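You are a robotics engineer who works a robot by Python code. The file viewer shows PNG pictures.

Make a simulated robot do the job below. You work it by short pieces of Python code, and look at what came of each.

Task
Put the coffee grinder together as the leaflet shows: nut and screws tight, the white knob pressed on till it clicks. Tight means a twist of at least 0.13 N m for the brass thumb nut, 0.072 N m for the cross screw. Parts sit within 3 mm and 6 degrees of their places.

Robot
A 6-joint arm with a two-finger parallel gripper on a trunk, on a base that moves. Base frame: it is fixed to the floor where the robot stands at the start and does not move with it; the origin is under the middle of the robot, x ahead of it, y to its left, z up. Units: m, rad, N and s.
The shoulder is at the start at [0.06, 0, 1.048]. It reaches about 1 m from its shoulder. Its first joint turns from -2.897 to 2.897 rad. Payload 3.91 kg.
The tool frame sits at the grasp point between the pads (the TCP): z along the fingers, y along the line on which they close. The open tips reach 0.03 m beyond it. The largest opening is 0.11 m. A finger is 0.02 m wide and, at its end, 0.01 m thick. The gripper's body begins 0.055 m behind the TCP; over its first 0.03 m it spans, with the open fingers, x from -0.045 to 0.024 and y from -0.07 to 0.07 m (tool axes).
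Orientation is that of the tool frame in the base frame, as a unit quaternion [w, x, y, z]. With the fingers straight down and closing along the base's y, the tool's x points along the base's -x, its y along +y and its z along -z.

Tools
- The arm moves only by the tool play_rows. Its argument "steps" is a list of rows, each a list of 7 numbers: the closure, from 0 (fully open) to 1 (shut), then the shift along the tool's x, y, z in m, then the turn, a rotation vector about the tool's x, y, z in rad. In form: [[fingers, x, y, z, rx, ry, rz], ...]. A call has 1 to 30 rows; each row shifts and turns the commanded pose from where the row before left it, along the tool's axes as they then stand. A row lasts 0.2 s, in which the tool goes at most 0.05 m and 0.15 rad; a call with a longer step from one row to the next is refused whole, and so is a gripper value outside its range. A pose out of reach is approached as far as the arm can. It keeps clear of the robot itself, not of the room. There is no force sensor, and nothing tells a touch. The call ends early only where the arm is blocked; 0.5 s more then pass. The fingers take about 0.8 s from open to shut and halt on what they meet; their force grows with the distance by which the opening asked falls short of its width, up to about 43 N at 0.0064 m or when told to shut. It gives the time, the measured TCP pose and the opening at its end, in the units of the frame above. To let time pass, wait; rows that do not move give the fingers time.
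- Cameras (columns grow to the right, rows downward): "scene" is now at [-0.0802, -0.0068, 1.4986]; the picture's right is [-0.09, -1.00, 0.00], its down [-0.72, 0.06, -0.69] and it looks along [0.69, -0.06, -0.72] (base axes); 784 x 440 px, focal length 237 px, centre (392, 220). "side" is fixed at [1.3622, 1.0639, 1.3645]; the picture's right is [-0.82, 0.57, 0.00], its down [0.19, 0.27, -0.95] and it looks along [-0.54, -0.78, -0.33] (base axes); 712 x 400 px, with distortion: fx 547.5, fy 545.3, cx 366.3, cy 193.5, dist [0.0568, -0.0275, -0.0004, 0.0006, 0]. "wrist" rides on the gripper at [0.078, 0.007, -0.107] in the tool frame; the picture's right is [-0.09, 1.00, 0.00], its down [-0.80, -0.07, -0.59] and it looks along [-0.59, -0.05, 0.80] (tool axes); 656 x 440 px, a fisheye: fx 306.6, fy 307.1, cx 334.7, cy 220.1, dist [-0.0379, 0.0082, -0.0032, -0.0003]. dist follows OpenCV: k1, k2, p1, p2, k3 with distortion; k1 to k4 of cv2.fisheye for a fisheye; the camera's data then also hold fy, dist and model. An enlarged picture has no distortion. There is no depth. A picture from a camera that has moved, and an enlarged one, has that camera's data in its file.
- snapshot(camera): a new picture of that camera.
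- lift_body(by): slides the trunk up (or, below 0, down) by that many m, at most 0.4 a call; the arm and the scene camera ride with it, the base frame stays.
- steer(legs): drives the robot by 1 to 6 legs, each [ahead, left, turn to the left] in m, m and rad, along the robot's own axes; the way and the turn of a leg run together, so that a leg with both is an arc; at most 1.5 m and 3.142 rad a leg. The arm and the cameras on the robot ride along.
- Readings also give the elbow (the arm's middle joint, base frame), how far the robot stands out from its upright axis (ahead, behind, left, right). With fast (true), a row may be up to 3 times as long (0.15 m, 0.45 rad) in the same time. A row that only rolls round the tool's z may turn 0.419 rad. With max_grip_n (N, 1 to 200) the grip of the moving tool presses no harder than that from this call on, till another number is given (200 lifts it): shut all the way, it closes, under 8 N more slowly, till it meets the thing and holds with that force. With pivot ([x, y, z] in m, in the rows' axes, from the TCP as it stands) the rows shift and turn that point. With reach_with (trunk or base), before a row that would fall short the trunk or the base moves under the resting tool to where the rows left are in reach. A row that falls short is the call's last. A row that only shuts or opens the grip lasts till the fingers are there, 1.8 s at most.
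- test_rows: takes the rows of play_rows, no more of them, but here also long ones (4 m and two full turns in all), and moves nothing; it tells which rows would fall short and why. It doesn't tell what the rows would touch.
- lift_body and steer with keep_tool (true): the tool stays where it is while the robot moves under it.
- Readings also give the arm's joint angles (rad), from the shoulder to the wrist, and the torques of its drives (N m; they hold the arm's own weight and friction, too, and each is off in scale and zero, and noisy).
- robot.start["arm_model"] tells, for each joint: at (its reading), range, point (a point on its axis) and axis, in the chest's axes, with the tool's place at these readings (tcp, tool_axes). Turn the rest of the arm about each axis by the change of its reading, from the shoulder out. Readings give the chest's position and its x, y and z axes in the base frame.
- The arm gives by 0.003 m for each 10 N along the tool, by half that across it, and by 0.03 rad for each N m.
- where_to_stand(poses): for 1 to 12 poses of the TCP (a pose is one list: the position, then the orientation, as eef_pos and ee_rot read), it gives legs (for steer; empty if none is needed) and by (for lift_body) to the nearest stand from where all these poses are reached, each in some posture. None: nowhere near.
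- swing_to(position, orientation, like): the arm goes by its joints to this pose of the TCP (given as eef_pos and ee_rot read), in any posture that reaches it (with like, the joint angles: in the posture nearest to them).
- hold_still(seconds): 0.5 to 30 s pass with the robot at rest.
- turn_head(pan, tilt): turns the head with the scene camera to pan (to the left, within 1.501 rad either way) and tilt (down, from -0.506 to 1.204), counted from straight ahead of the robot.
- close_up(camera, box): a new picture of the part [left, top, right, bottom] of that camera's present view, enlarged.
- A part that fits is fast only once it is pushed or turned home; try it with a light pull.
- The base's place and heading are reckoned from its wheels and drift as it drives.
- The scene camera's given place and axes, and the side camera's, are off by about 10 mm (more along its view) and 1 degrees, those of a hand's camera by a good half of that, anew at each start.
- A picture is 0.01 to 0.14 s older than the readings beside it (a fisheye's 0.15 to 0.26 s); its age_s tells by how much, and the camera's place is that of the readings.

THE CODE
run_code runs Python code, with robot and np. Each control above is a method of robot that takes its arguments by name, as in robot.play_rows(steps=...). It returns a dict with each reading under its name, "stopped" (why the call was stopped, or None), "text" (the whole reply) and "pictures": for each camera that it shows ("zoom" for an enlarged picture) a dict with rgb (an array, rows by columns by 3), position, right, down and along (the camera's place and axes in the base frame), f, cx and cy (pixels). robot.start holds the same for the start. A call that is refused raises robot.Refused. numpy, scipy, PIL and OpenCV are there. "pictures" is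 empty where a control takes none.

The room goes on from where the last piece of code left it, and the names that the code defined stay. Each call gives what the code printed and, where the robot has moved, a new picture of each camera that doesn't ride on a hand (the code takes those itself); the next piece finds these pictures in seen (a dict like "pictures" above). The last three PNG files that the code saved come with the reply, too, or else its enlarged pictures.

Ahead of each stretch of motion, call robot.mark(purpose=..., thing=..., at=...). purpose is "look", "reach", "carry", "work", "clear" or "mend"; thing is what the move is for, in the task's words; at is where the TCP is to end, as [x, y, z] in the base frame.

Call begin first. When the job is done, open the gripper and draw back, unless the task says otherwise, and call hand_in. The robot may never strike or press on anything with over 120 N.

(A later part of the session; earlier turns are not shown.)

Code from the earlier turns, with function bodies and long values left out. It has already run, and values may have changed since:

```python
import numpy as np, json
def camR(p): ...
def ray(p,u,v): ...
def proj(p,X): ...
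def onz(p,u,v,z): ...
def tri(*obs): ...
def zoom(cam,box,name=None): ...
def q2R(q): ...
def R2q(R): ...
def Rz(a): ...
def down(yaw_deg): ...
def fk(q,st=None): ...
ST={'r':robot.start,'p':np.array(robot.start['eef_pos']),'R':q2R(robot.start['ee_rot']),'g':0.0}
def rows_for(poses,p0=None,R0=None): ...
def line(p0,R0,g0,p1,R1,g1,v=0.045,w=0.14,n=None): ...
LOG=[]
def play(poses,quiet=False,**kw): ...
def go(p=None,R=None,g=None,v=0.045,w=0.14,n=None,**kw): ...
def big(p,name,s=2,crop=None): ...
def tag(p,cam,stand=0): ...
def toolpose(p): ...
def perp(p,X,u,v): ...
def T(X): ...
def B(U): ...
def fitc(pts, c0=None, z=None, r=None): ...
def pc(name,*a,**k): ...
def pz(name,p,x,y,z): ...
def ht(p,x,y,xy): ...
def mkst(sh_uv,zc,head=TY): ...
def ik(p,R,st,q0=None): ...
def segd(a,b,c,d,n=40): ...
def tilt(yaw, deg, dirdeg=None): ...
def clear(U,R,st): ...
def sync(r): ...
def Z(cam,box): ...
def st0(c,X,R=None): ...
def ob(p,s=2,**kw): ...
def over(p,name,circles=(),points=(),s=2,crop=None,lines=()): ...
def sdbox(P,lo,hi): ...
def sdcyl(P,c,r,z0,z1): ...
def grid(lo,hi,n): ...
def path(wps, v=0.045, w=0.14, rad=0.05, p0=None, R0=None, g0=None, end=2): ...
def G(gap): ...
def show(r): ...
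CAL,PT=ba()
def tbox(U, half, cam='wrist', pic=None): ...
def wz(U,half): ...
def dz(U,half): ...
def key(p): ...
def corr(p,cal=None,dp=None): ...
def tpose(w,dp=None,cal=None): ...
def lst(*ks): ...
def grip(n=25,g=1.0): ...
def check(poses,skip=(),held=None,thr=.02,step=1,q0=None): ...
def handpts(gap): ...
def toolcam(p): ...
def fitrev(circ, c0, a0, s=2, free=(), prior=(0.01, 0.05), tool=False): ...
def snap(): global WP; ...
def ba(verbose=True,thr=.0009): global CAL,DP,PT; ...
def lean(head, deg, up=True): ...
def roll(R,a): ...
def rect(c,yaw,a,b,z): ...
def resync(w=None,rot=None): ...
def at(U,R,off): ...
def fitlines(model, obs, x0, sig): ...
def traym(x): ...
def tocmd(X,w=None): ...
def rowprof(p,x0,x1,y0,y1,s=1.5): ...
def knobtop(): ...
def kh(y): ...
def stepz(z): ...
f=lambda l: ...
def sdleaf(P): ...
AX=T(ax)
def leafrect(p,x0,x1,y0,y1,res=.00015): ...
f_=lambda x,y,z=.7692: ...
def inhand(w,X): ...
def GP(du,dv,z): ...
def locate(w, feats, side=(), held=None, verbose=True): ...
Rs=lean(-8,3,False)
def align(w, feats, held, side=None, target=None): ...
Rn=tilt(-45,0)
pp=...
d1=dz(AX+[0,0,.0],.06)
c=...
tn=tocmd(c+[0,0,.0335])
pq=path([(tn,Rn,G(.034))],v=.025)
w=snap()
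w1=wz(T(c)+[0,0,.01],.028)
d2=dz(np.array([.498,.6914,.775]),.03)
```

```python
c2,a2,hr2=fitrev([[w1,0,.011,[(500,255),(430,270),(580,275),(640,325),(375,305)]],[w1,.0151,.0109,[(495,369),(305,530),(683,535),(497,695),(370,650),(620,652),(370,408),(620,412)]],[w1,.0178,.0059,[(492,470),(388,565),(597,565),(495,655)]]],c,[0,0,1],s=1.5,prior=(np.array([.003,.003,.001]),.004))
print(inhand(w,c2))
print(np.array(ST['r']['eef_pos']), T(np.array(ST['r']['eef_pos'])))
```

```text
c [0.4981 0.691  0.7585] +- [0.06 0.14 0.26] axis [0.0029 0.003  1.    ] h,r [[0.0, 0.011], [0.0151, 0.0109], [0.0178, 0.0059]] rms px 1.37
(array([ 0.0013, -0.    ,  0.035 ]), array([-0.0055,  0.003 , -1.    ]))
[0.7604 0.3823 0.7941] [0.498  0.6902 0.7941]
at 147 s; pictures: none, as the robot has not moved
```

```python
p1=ST['p']+Rn@np.array([.0014,0,0])
play([(p1,Rn,G(.028)),(p1,Rn,G(.028)),(p1,Rn,G(.019)),(p1,Rn,G(.019))])
w=snap(); w1=wz(T(c)+[0,0,.01],.028); big(w1,'a.png',1.5)
U0=T(ST['p']); g=G(.019)
Rt=tilt(125,0)
hov=np.array([AX[0]+.0005,AX[1]+.002,1.0077+.034+.007])
pp=path([([U0[0],U0[1],.97],Rn,g),([.50,.63,1.11],Rn,g),([.505,.40,1.115],tilt(40,0),g),([.512,.13,1.11],Rt,g),(hov,Rt,g)],w=.145)
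check(pp,held=.022,skip=('table',))
```

```text
t 147.6 U [0.4966 0.6913 0.7921] gap 0.0214 stop None err [-0.1 -3.1 -2. ] rot [-0.009 -0.003  0.004] chest z 1.1131
  q [-1.051, 1.115, 0.0, 1.618, -0.016, 0.41, 1.848] tau [-0.06, -32.47, -0.38, -2.68, -0.4, -0.01, 0.01]
tcp est [0.4966 0.6914 0.7927] read-cam [-0.  -0.2 -1.2] est-cmd [-0.  -3.  -1.4] rot [-0.0064 -0.0043  0.0009]
n 32 close: {('body', 'driver'): (0.016, 0), ('finger', 'shaft'): (0.011, 31)} 
 qmin [-1.05  0.13  0.    1.63 -0.    0.46 -2.66] qmax [0.48 1.05 0.   1.98 0.   1.07 1.84] maxstep 0.22
at 148 s; pictures: scene, side, a.png
```

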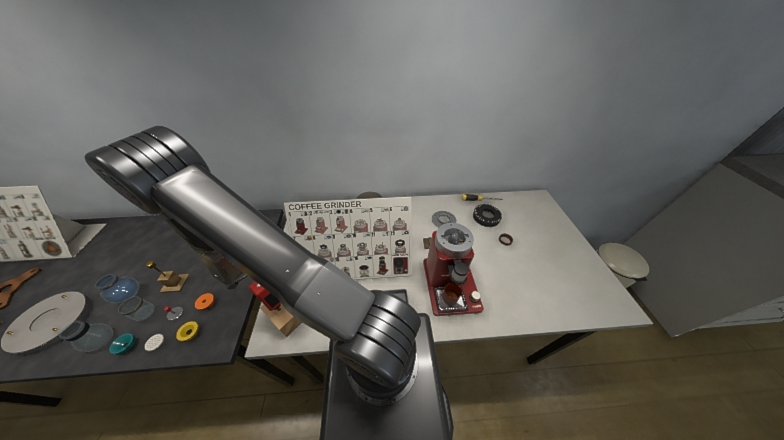

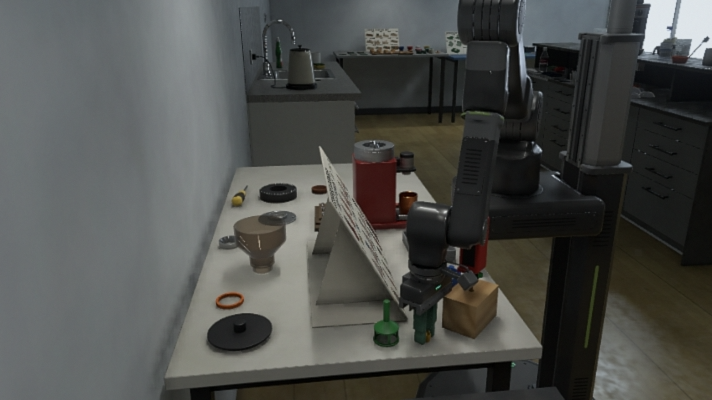

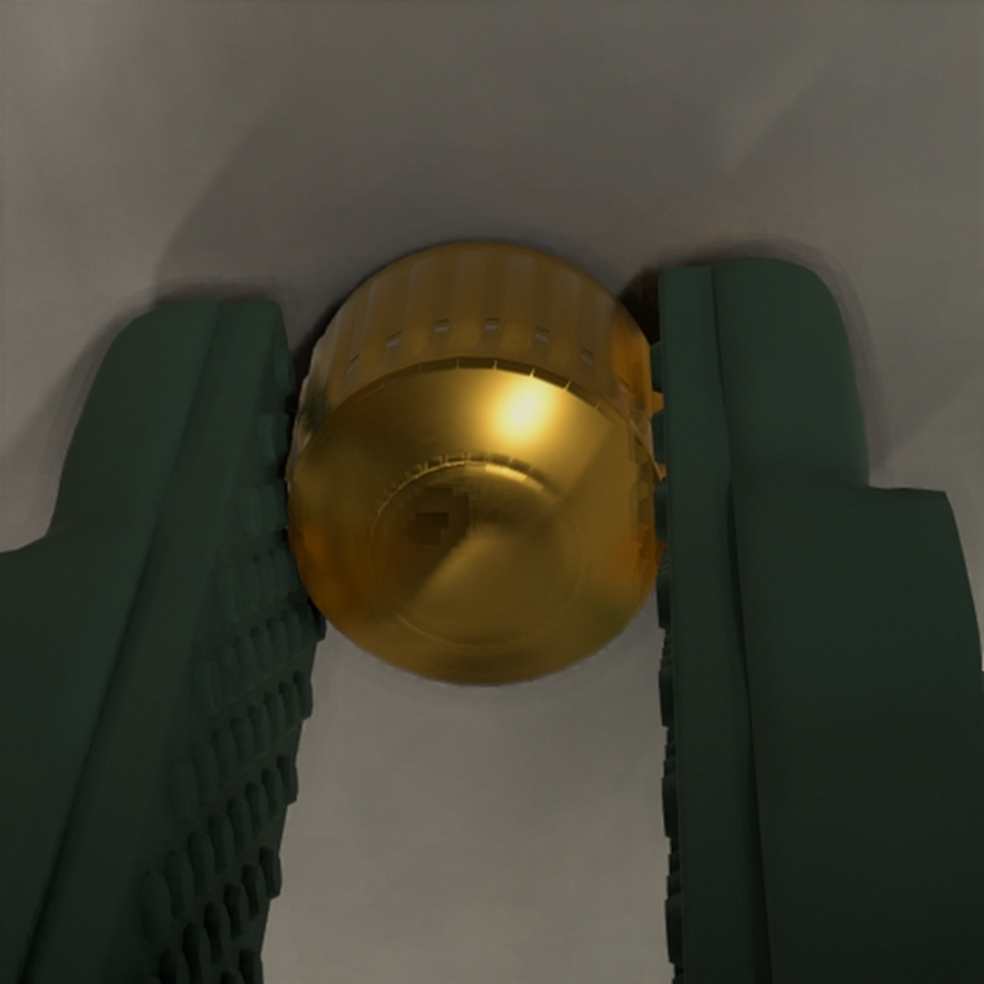

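```python
c3,a3,_=fitrev([[w1,0,.011,[(483,242),(415,256),(565,263),(622,310),(358,293)]],[w1,.0151,.0109,[(480,358),(289,520),(482,686),(355,640),(605,640),(355,397),(603,400)]],[w1,.0178,.0059,[(478,460),(371,553),(582,556),(480,645)]]],c2,[0,0,1],s=1.5,prior=(np.array([.003,.003,.001]),.004))
HN=inhand(w,c3)[0]; print(HN)
Rt=tilt(130,0)
pp=path([([U0[0],U0[1],.96],Rn,g),([.50,.63,1.10],tilt(-35,0),g),([.505,.40,1.11],tilt(45,0),g),([.512,.13,1.10],tilt(125,0),g),(hov,Rt,g)],w=.149,v=.048)
check(pp,held=.022,skip=('table',))
if len(pp)<=30:
    robot.mark(purpose='carry',thing='brass thumb nut',at=B(hov).tolist())
    play(pp)
    w=snap(); w1=wz(AX+[0,0,.0],.065); over(w1,'a.png',points=[PT['hB'],PT['hL'],PT['hR']],s=1.5)
    d1=dz(AX+[0,0,.02],.03); big(d1,'b.png',1.6)
```

```text
c [0.4969 0.691  0.7589] +- [0.06 0.15 0.27] axis [0.0022 0.0067 1.    ] h,r [[0.0, 0.011], [0.0151, 0.0109], [0.0178, 0.0059]] rms px 1.58
[-0.0002 -0.      0.0338]
n 29 close: {('body', 'driver'): (0.016, 0), ('finger', 'shaft'): (0.011, 28)} 
 qmin [-1.05  0.14  0.    1.63 -0.    0.46 -2.75] qmax [0.48 1.05 0.   1.99 0.   1.04 1.84] maxstep 0.24
t 154.3 U [0.5134 0.0889 1.0496] gap 0.0214 stop None err [-1.7 -3.8  0.9] rot [-0.002 -0.002 -0.006] chest z 1.1148
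  q [0.482, 0.429, 0.0, 1.847, -0.002, 0.864, -2.744] tau [-0.43, -19.97, -0.39, -6.49, -0.98, -0.09, 0.07]
tcp est [0.5131 0.0893 1.0488] read-cam [ 0.6 -0.9  1.5] est-cmd [-2.  -3.3  0.1] rot [-0.0033 -0.0002 -0.0064]
at 154 s; pictures: scene, side, a.png, b.png
```

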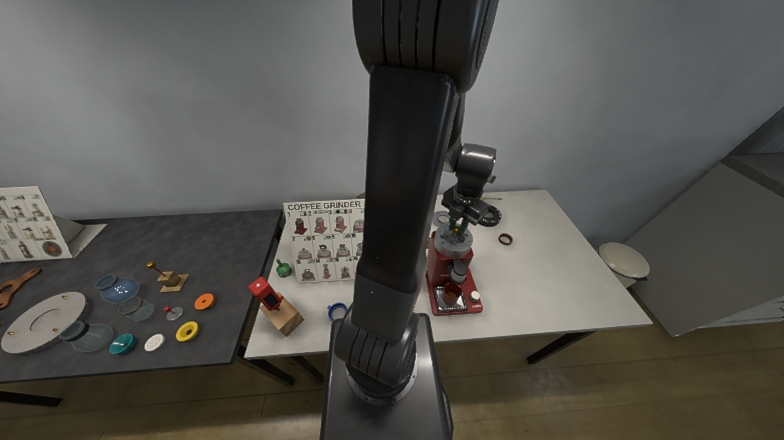

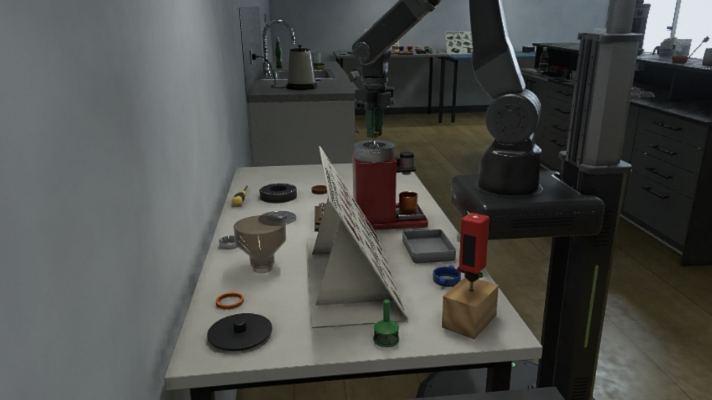

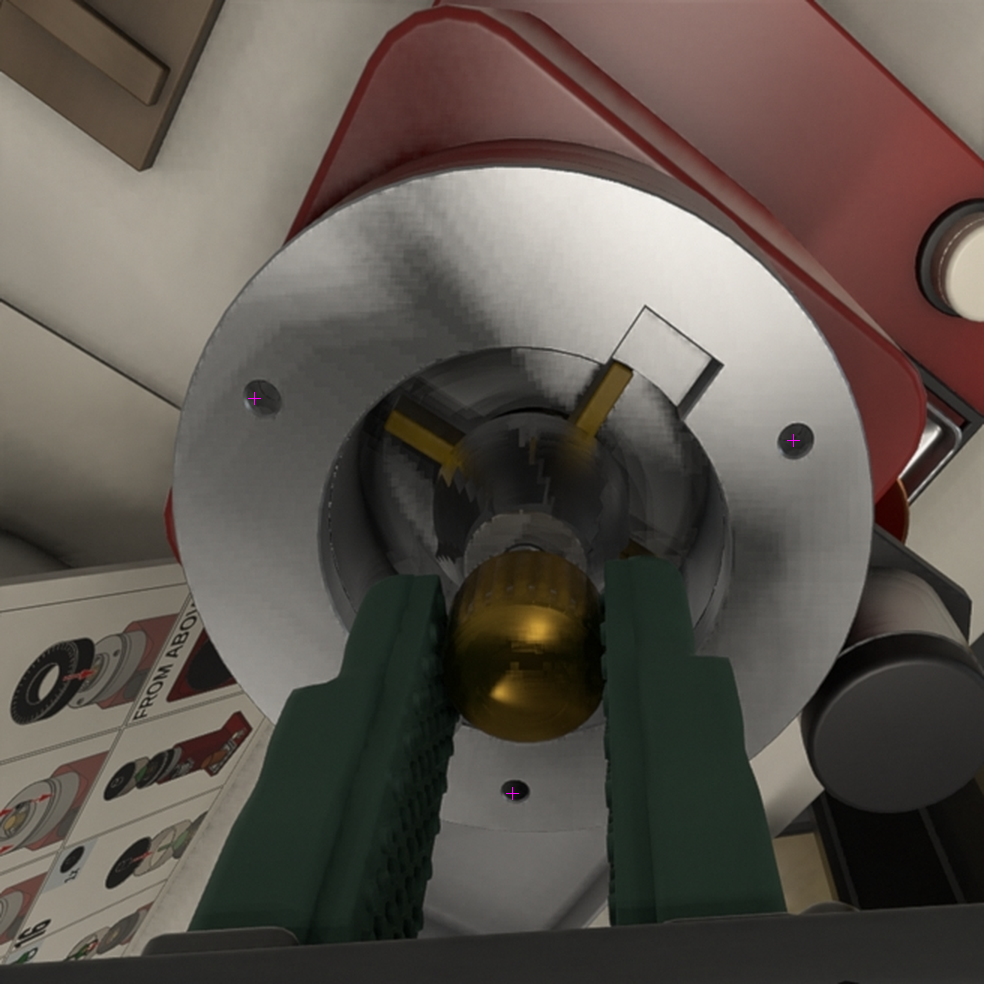

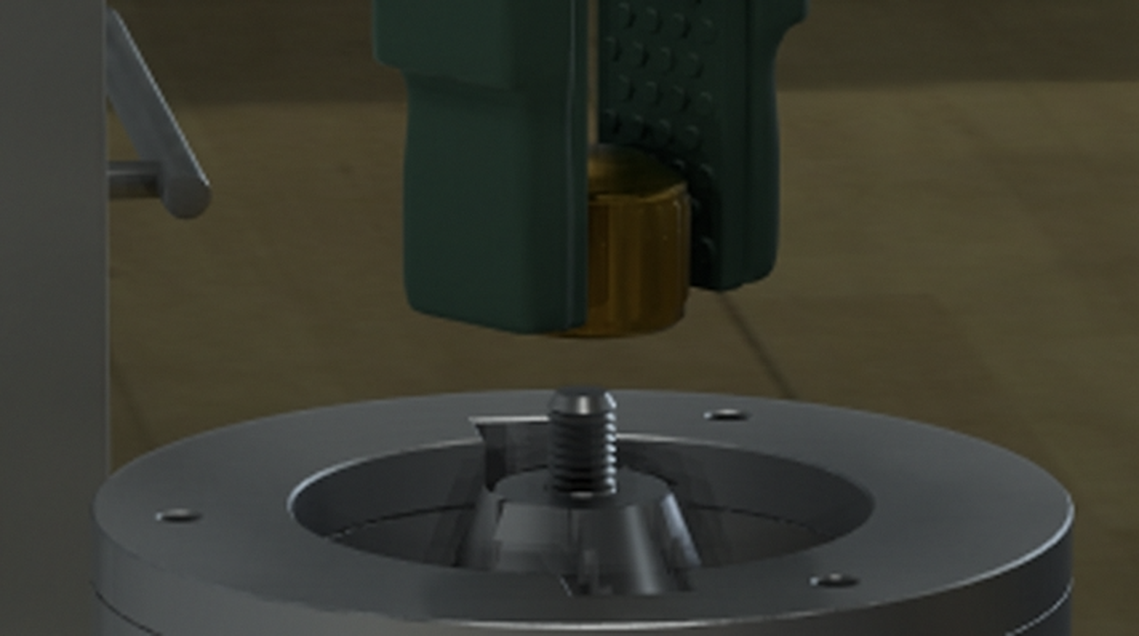

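```python
U=align(w,[(w1,1.5,'hB',(261.5,397)),(w1,1.5,'hR',(796,440.5)),(w1,1.5,'hL',(515,790.5))],HN,side=(d1,1.6,(592,None)))
print(proj(corr(d1),B(AX*[1,1,0]+[0,0,1.0077]))*1.6)
over(d1,'a.png',circles=[(B(U),.011),(B(U)+[0,0,.0151],.011)],s=1.6)
```

```text
res(sig) [-0.3  0.3 -0.1 -0.5  0.3  0.2] est-cmd [-1.4 -3.2  1.4]
along ray [ 0.6  0.  -0.   0. ]
held [0.5134 0.0898 1.0157] off mm [-1.2 -0.9 20.3]
[[582.4852 396.6353]]
at 154 s; pictures: a.png
```

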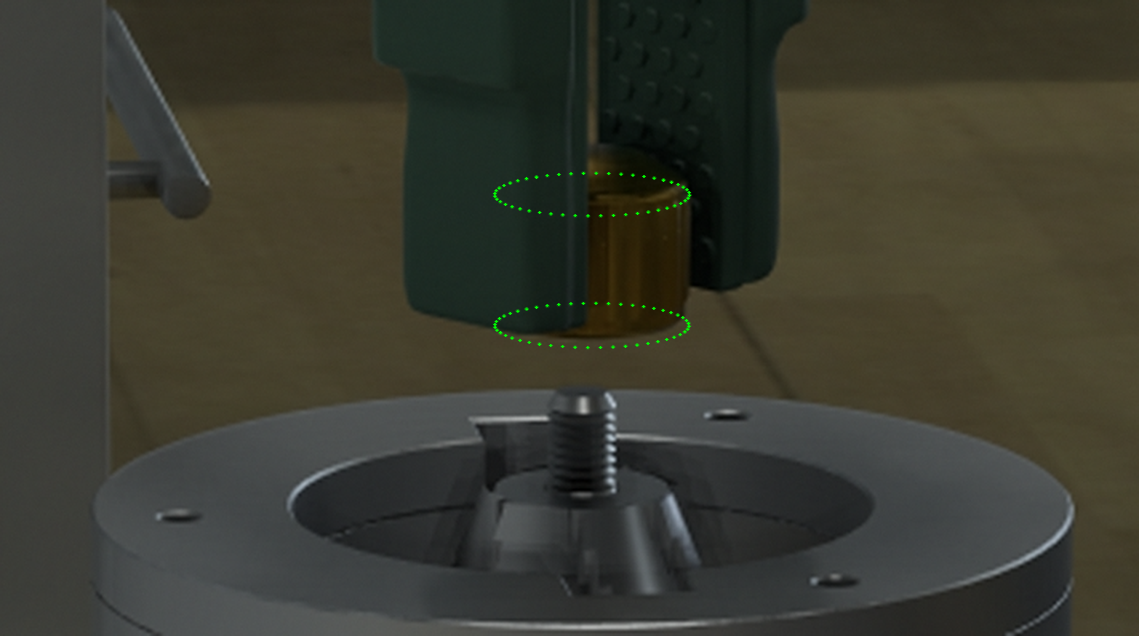

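```python
P0=ST['p'].copy(); dl=B([.0012,.0009,0])
play([(P0+dl+[0,0,-.003],Rt,g),(P0+dl+[0,0,-.007],Rt,g),(P0+dl+[0,0,-.0095],Rt,g),(P0+dl+[0,0,-.0115],Rt,g)])
w=snap(); w1=wz(AX+[0,0,.0],.065); over(w1,'a.png',points=[PT['hB'],PT['hL'],PT['hR']],s=1.5)
d1=dz(AX+[0,0,.02],.03); big(d1,'b.png',1.6)
```

```text
t 155.3 U [0.515  0.0916 1.0393] gap 0.0214 stop None err [-1.3 -1.9  2.1] rot [-0.004 -0.001 -0.006] chest z 1.115
  q [0.475, 0.45, 0.0, 1.855, -0.005, 0.833, -2.735] tau [-0.8, -16.89, -0.19, -5.26, -0.29, -0.15, 0.05]
tcp est [0.5143 0.0918 1.0393] read-cam [ 1.2 -0.2  0. ] est-cmd [-1.9 -1.8  2.1] rot [-0.0045 -0.0004 -0.0061]
at 155 s; pictures: scene, side, a.png, b.png
```

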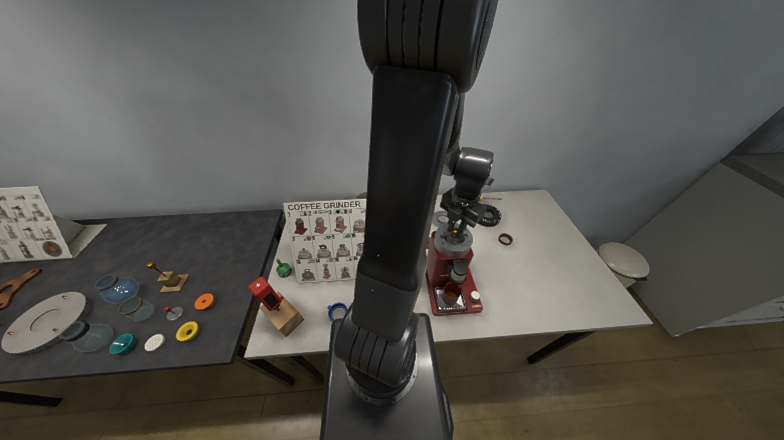

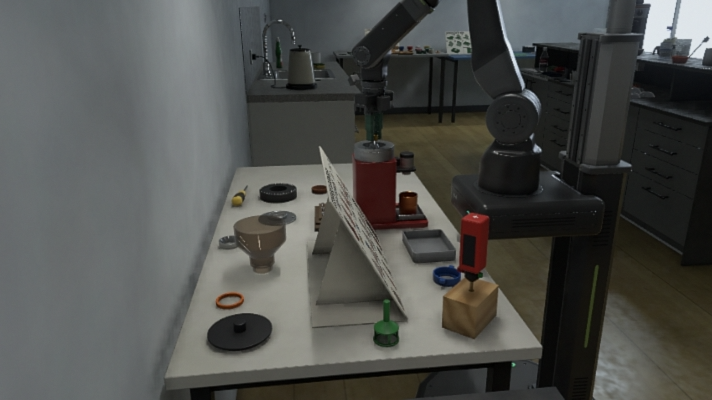

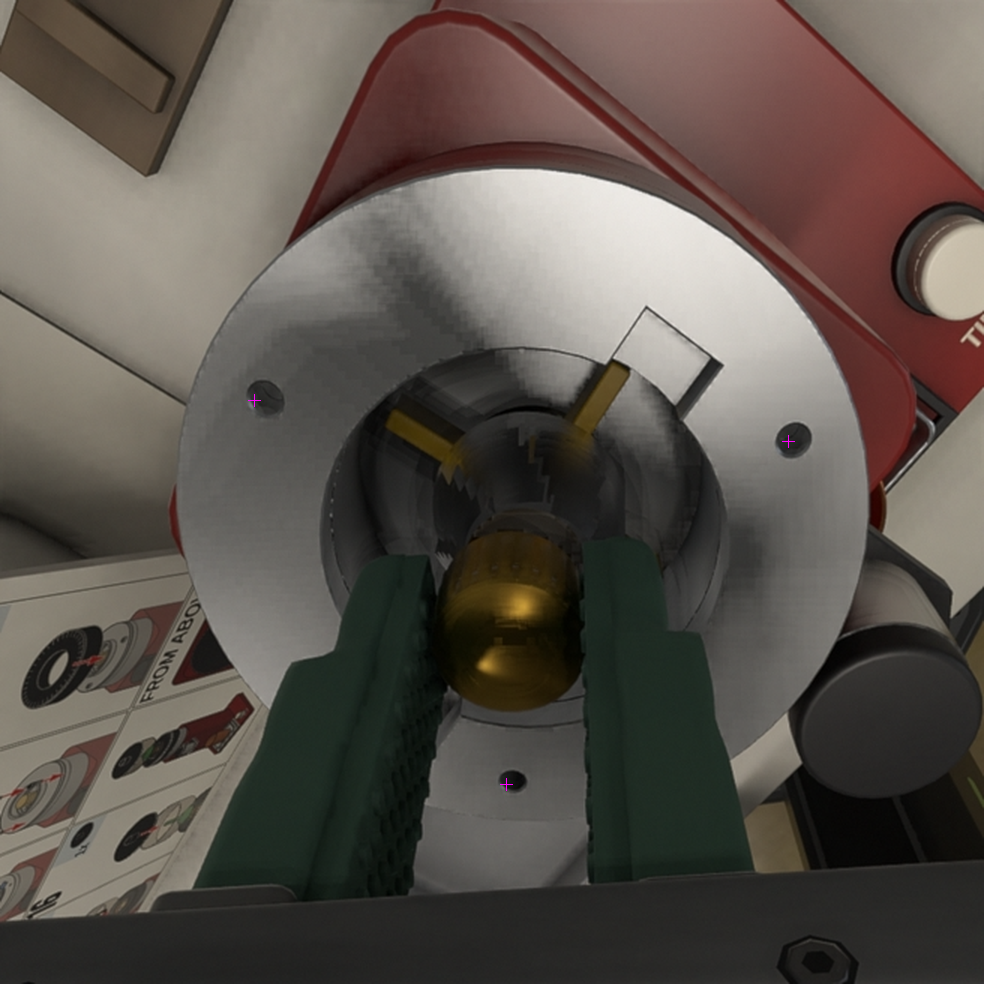

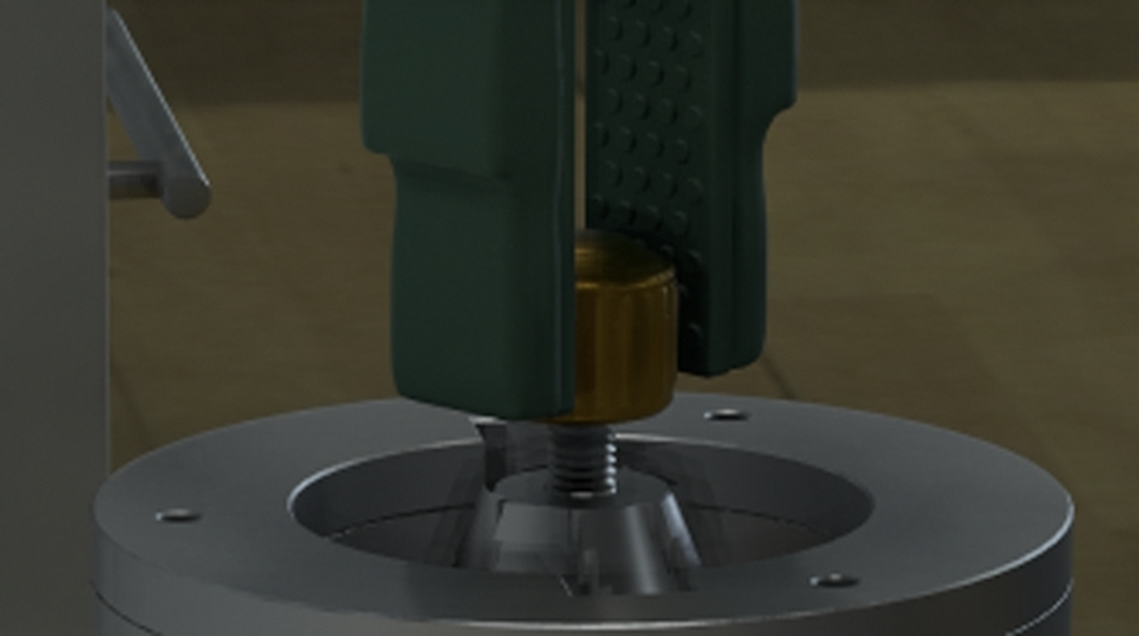

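```python
U=align(w,[(w1,1.5,'hB',(266,397.5)),(w1,1.5,'hR',(793.5,440)),(w1,1.5,'hL',(512.5,781.5))],HN,side=(d1,1.6,(579,None)))
over(d1,'a.png',circles=[(B(U),.011),(B(U)+[0,0,.0151],.011)],s=1.6)
w2=wz(U+[0,0,.008],.028); over(w2,'b.png',circles=[(B(U),.011),(B(U)+[0,0,.0151],.0109),(B(U)+[0,0,.0178],.0059)],s=1.5)
```

```text
res(sig) [-0.7  0.5  0.2 -0.1  0.5 -0.4] est-cmd [-0.9 -1.3  3.5]
along ray [ 0.2  0.  -0.   0. ]
held [0.5152 0.0924 1.0066] off mm [ 0.6  1.8 11.2]
at 155 s; pictures: a.png, b.png
```

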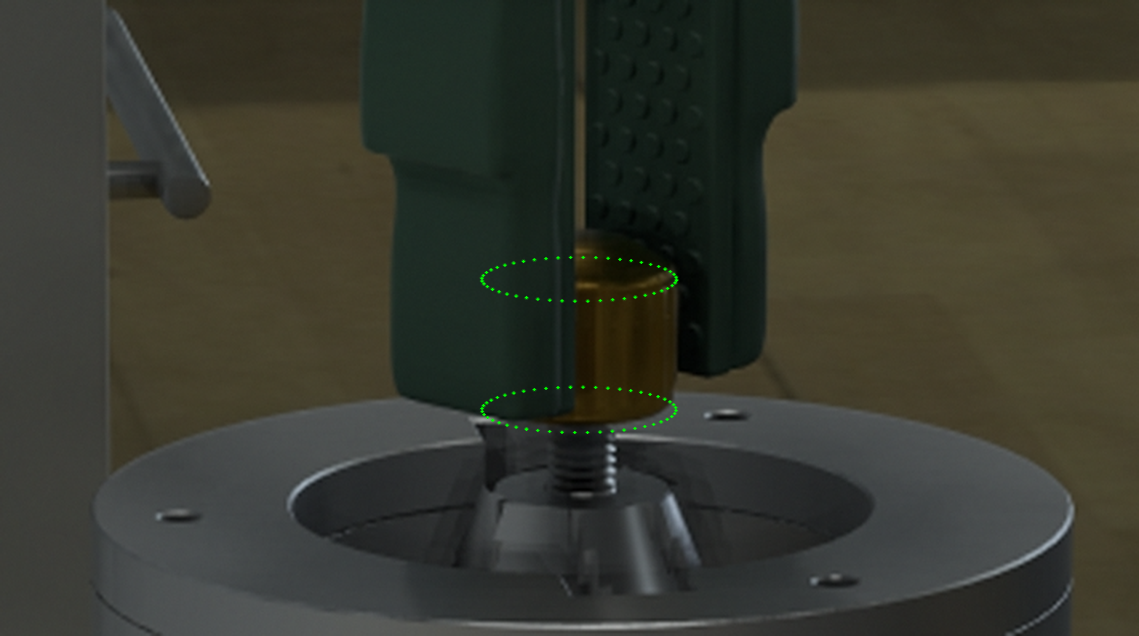

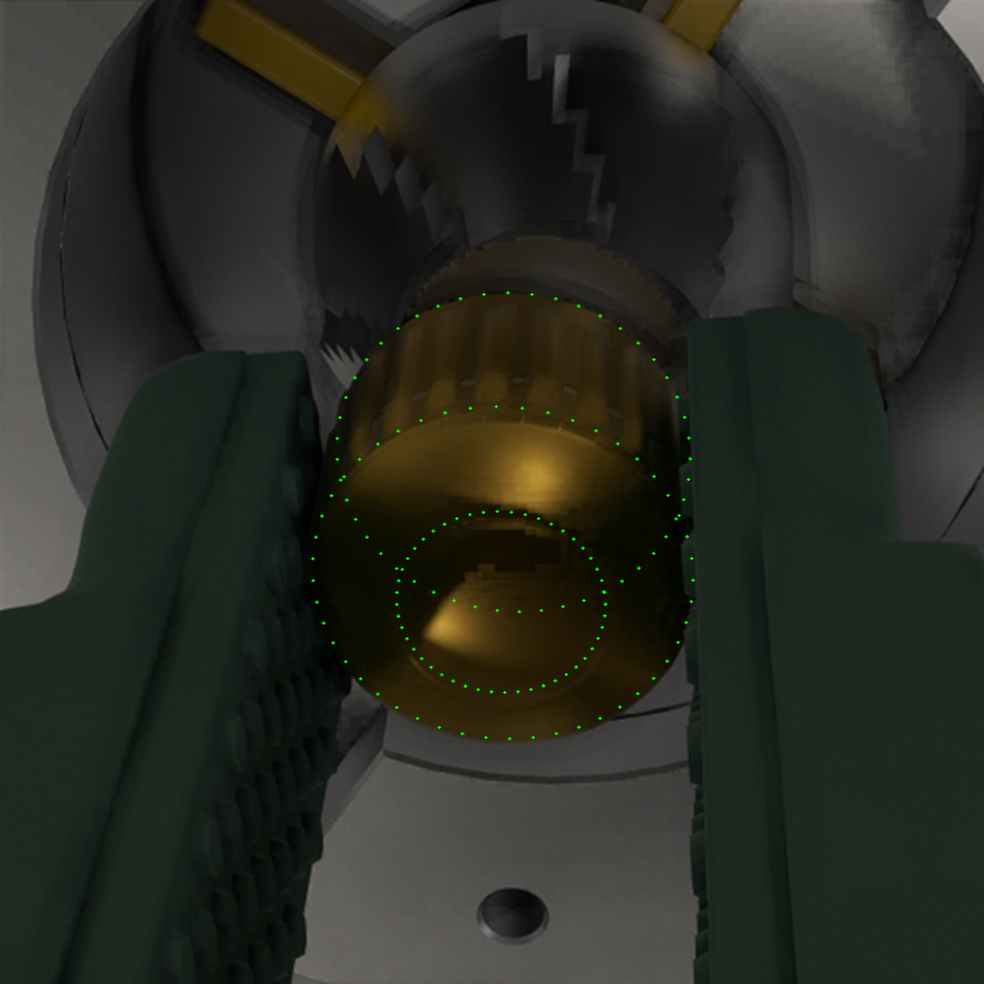

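```python
P0=ST['p'].copy(); dl=B([-.0004,-.0018,0])
play([(P0+dl*.6+[0,0,.001],Rt,g),(P0+dl+[0,0,.0005],Rt,g),(P0+dl+[0,0,-.001],Rt,g)])
w=snap(); w1=wz(AX+[0,0,.0],.065); over(w1,'a.png',points=[PT['hB'],PT['hL'],PT['hR']],s=1.5)
d1=dz(AX+[0,0,.02],.03); big(d1,'b.png',1.6)
```

```text
t 156.1 U [0.514  0.0893 1.0369] gap 0.021 stop None err [-1.8 -2.4  0.7] rot [-0.002  0.002 -0.006] chest z 1.1148
  q [0.478, 0.459, 0.0, 1.857, -0.002, 0.827, -2.74] tau [0.08, -18.86, -0.58, -7.65, -0.86, -0.54, -0.01]
tcp est [0.5144 0.0902 1.0368] read-cam [-0.8 -1.8  0.2] est-cmd [-1.4 -1.5  0.6] rot [-0.002  -0.0003 -0.005 ]
at 156 s; pictures: scene, side, a.png, b.png
```

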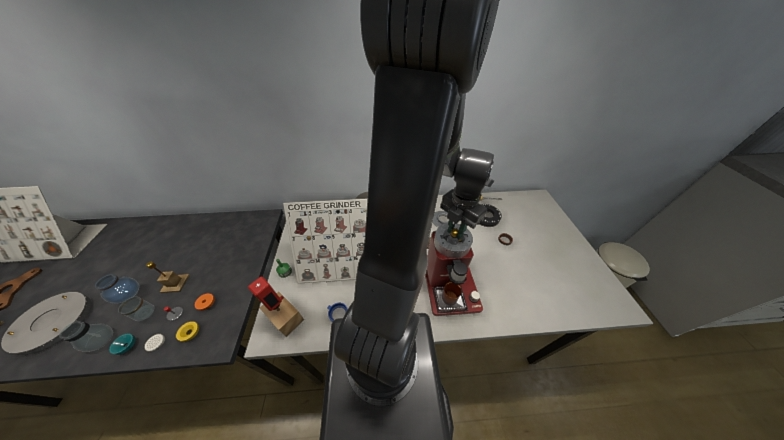

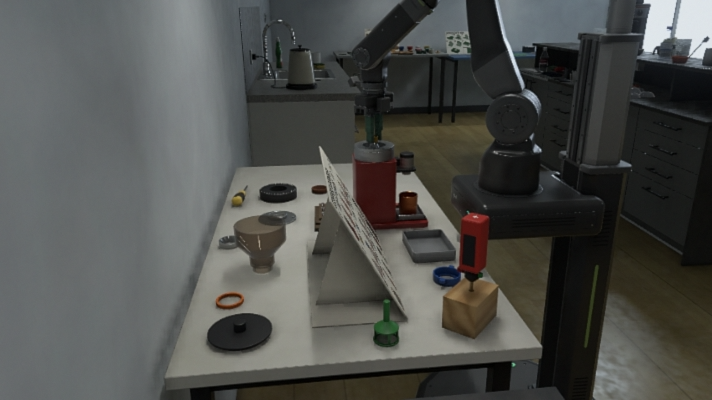

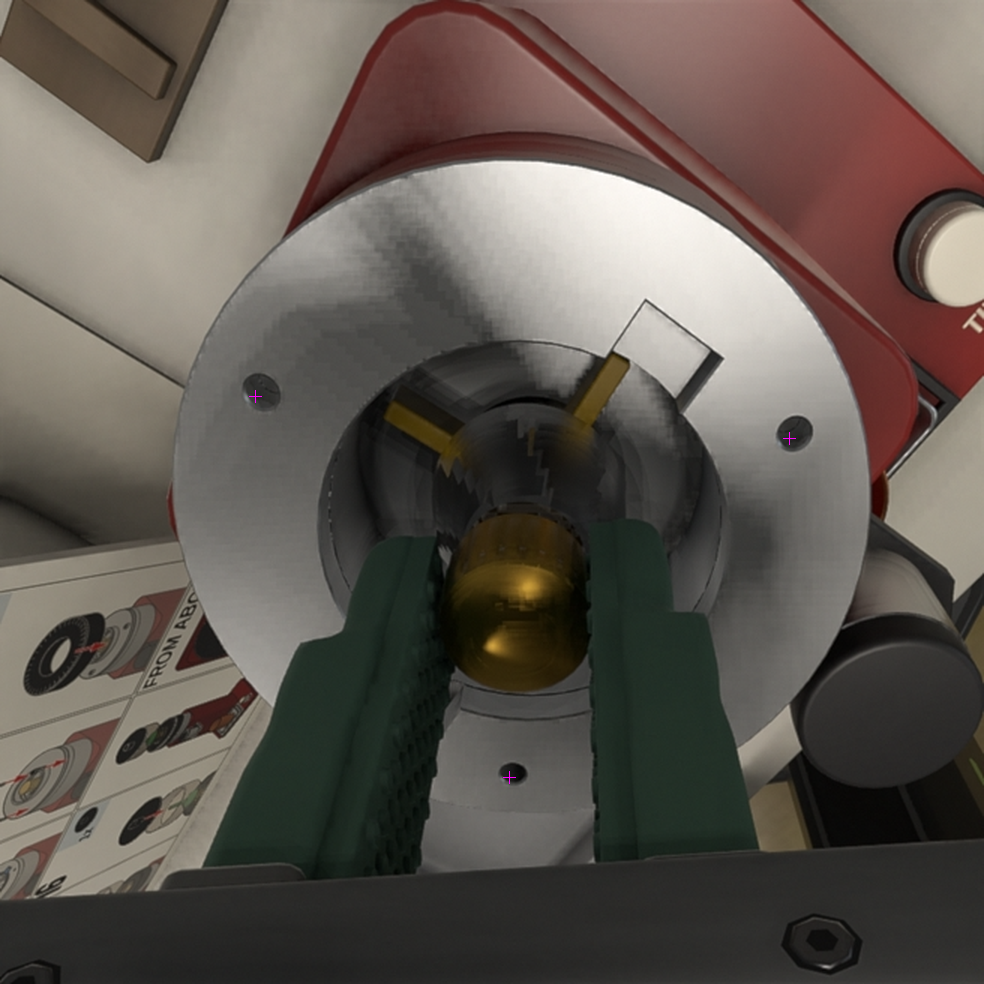

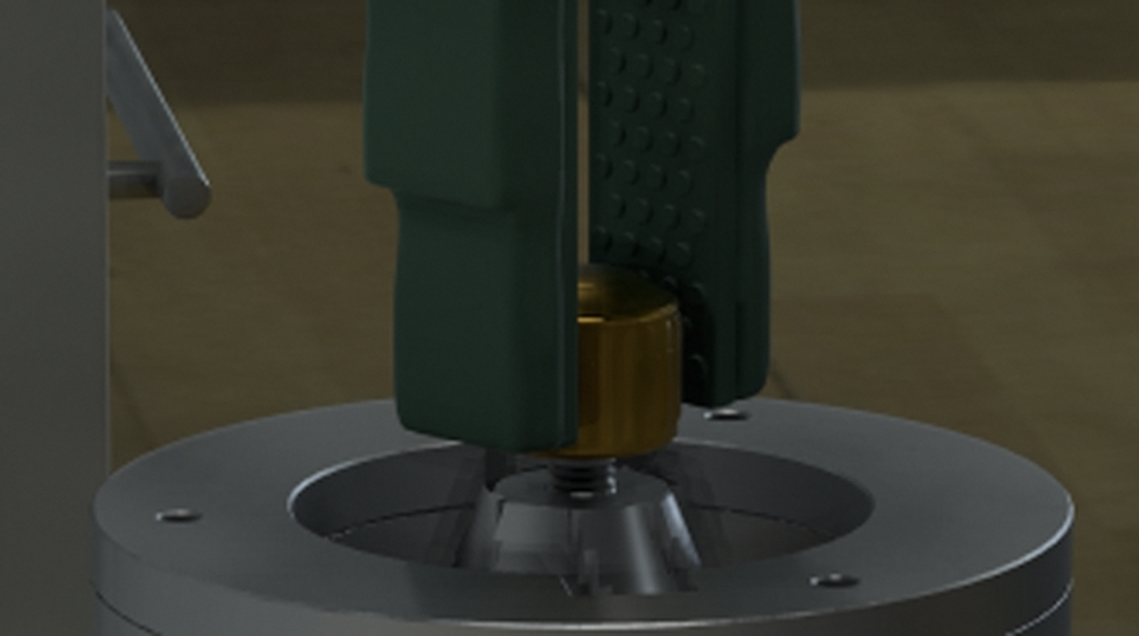

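```python
P0=ST['p'].copy()
play([(P0+[0,0,-.0012],Rt,g),(P0+[0,0,-.0024],Rt,g)])
d1=dz(AX+[0,0,.02],.03); big(d1,'b.png',1.6)
```

```text
t 156.6 U [0.514  0.0893 1.0368] gap 0.0212 stop None err [-1.8 -2.4  3. ] rot [-0.002  0.002 -0.006] chest z 1.1147
  q [0.478, 0.461, 0.0, 1.854, -0.002, 0.827, -2.742] tau [-0.39, -15.68, -0.49, -6.96, -0.56, -0.83, 0.0]
at 157 s; pictures: scene, side, b.png
```

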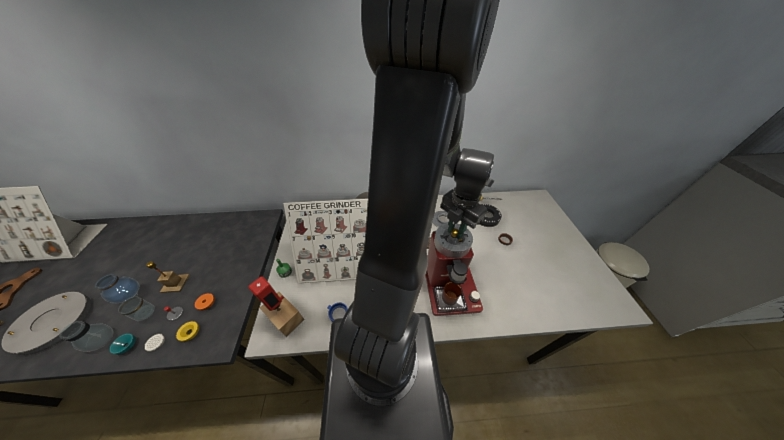

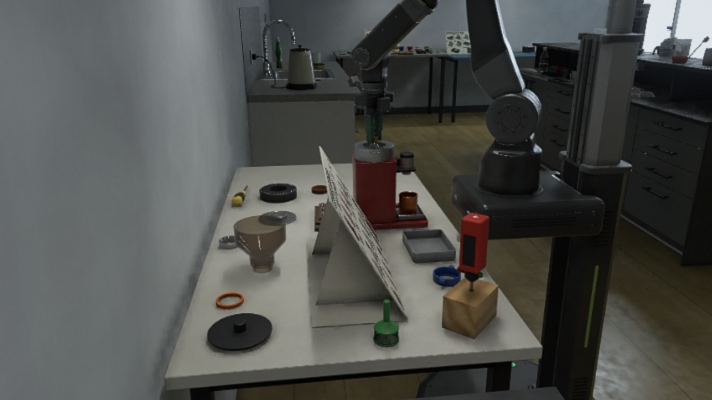

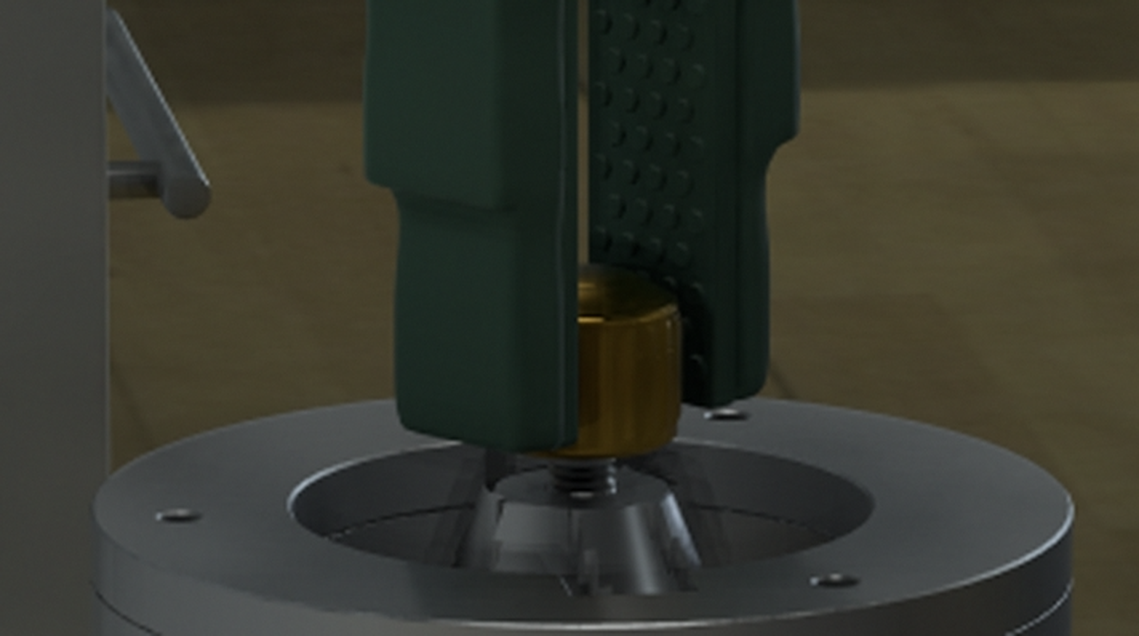

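```python
def twist(a,g,n=None,**kw):
    n=n or int(np.ceil(abs(a)/.41)); rows=[[float(g),0,0,0,0,0,float(a/n)] for _ in range(n)]
    r=robot.play_rows(steps=rows,**kw); ST['r']=r; ST['g']=g; LOG.append(r['text'])
    if r['stopped']:
        print('STOPPED',r['text']); ST['p']=np.array(r['eef_pos']);ST['R']=q2R(r['ee_rot'])
    else: ST['R']=ST['R']@Rz(a)
    show(r); return r
print(Rz(.1), robot.start['arm_model']['range'])
robot.mark(purpose='work',thing='brass thumb nut',at=ST['p'].tolist())
twist(5.6,g)
w=snap(); w1=wz(AX+[0,0,.0],.065); over(w1,'a.png',points=[PT['hB'],PT['hL'],PT['hR']],s=1.5)
d1=dz(AX+[0,0,.02],.03); big(d1,'b.png',1.6)
```

```text
[[ 0.995  -0.0998  0.    ]
 [ 0.0998  0.995   0.    ]
 [ 0.      0.      1.    ]] [[-2.86234, 2.86234], [-1.46608, 2.05949], [0.0, 0.0], [0.03491, 2.6529], [-2.86234, 2.86234], [-2.00713, 2.00713], [-3.00197, 3.00197]]
t 159.9 U [0.5148 0.0904 1.0327] gap 0.0212 stop None err [-1.  -1.3 -1.1] rot [-0.001  0.004 -0.005] chest z 1.1138
  q [0.476, 0.464, 0.0, 1.855, -0.003, 0.824, 2.862] tau [-1.39, -20.16, -0.65, -7.66, -0.32, -0.78, -0.05]
tcp est [0.5141 0.0899 1.0333] read-cam [ 1.4  1.  -1.2] est-cmd [-1.7 -1.8 -0.5] rot [-0.0023  0.0047 -0.0071]
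at 160 s; pictures: scene, side, a.png, b.png
```

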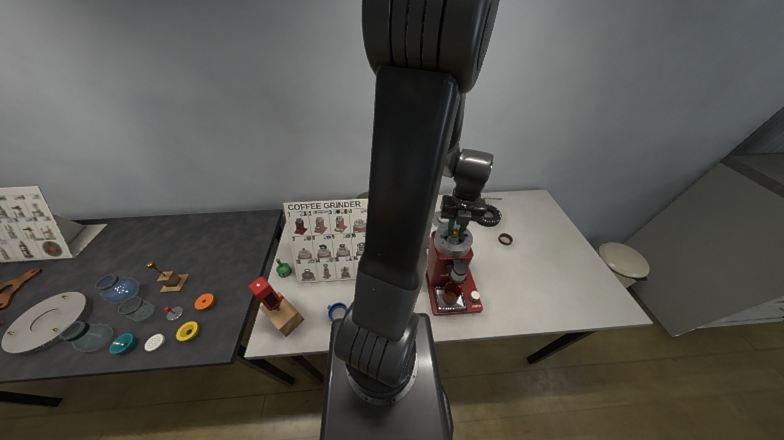

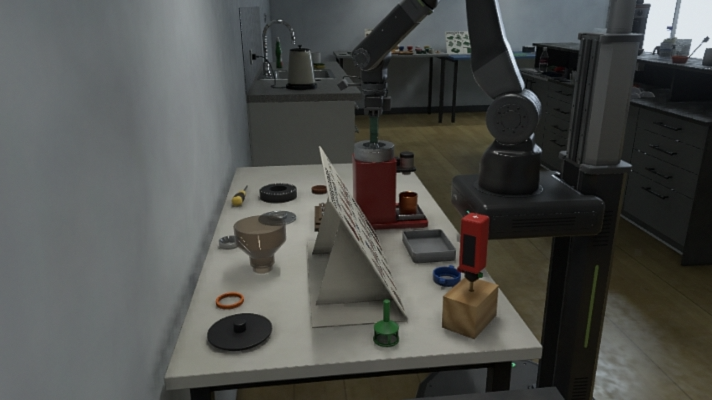

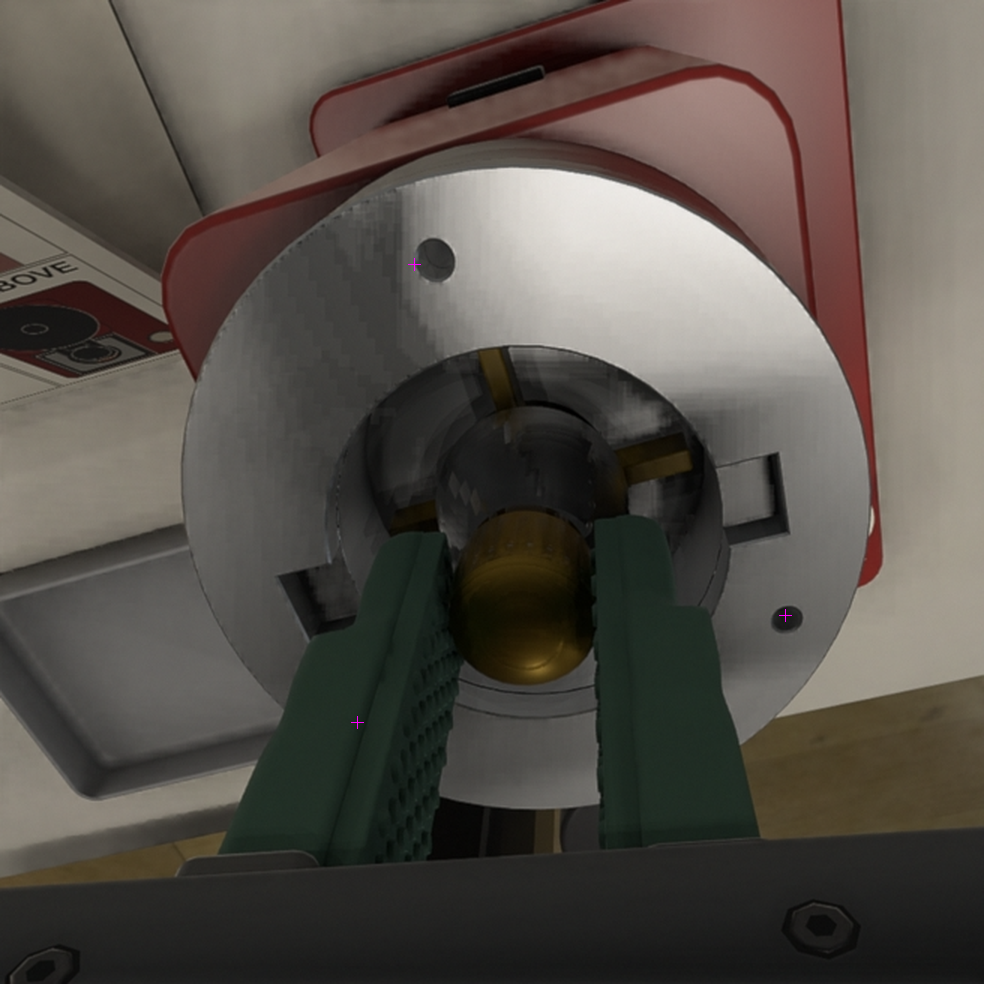

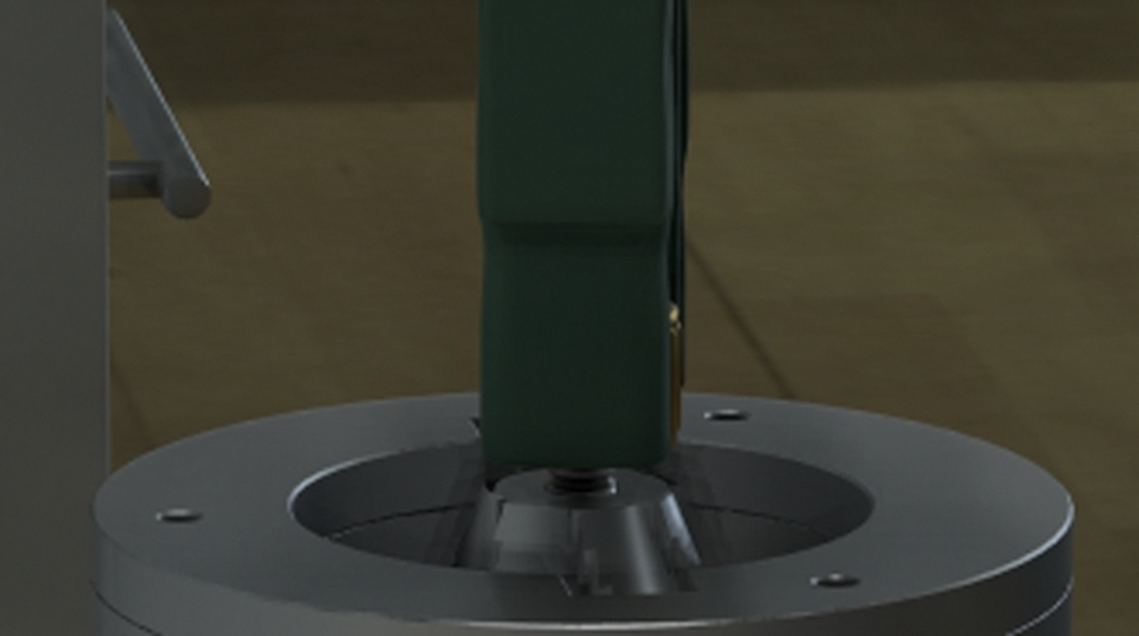

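```python
def grip(g,n=1,**kw):
    return play([(ST['p'],ST['R'],g)]*n,**kw)
def regrip_back(a,go):
    n=int(np.ceil(abs(a)/.41)); rows=[[float(go),0,0,0,0,0,0]]+[[float(go),0,0,0,0,0,float(a/n)] for _ in range(n)]
    r=robot.play_rows(steps=rows); ST['r']=r; ST['g']=go; LOG.append(r['text'])
    if r['stopped']:
        print('STOPPED',r['text']); ST['p']=np.array(r['eef_pos']);ST['R']=q2R(r['ee_rot'])
    else: ST['R']=ST['R']@Rz(a)
    show(r); return r
regrip_back(-5.7,G(.030))
w=snap(); w1=wz(AX+[0,0,.01],.035); big(w1,'a.png',1.5)
d1=dz(AX+[0,0,.02],.03); big(d1,'b.png',1.6)
```

```text
t 163.5 U [0.5152 0.0902 1.034 ] gap 0.0304 stop None err [-0.7 -1.6  0.2] rot [ 0.002 -0.002 -0.002] chest z 1.1149
  q [0.478, 0.464, 0.0, 1.855, 0.002, 0.819, -2.848] tau [-0.06, -19.75, -0.25, -5.86, -0.73, -0.1, 0.02]
tcp est [0.5161 0.0908 1.0333] read-cam [-1.9 -1.2  1.4] est-cmd [ 0.3 -1.  -0.5] rot [ 0.001  -0.0016 -0.0004]
at 164 s; pictures: scene, side, a.png, b.png
```

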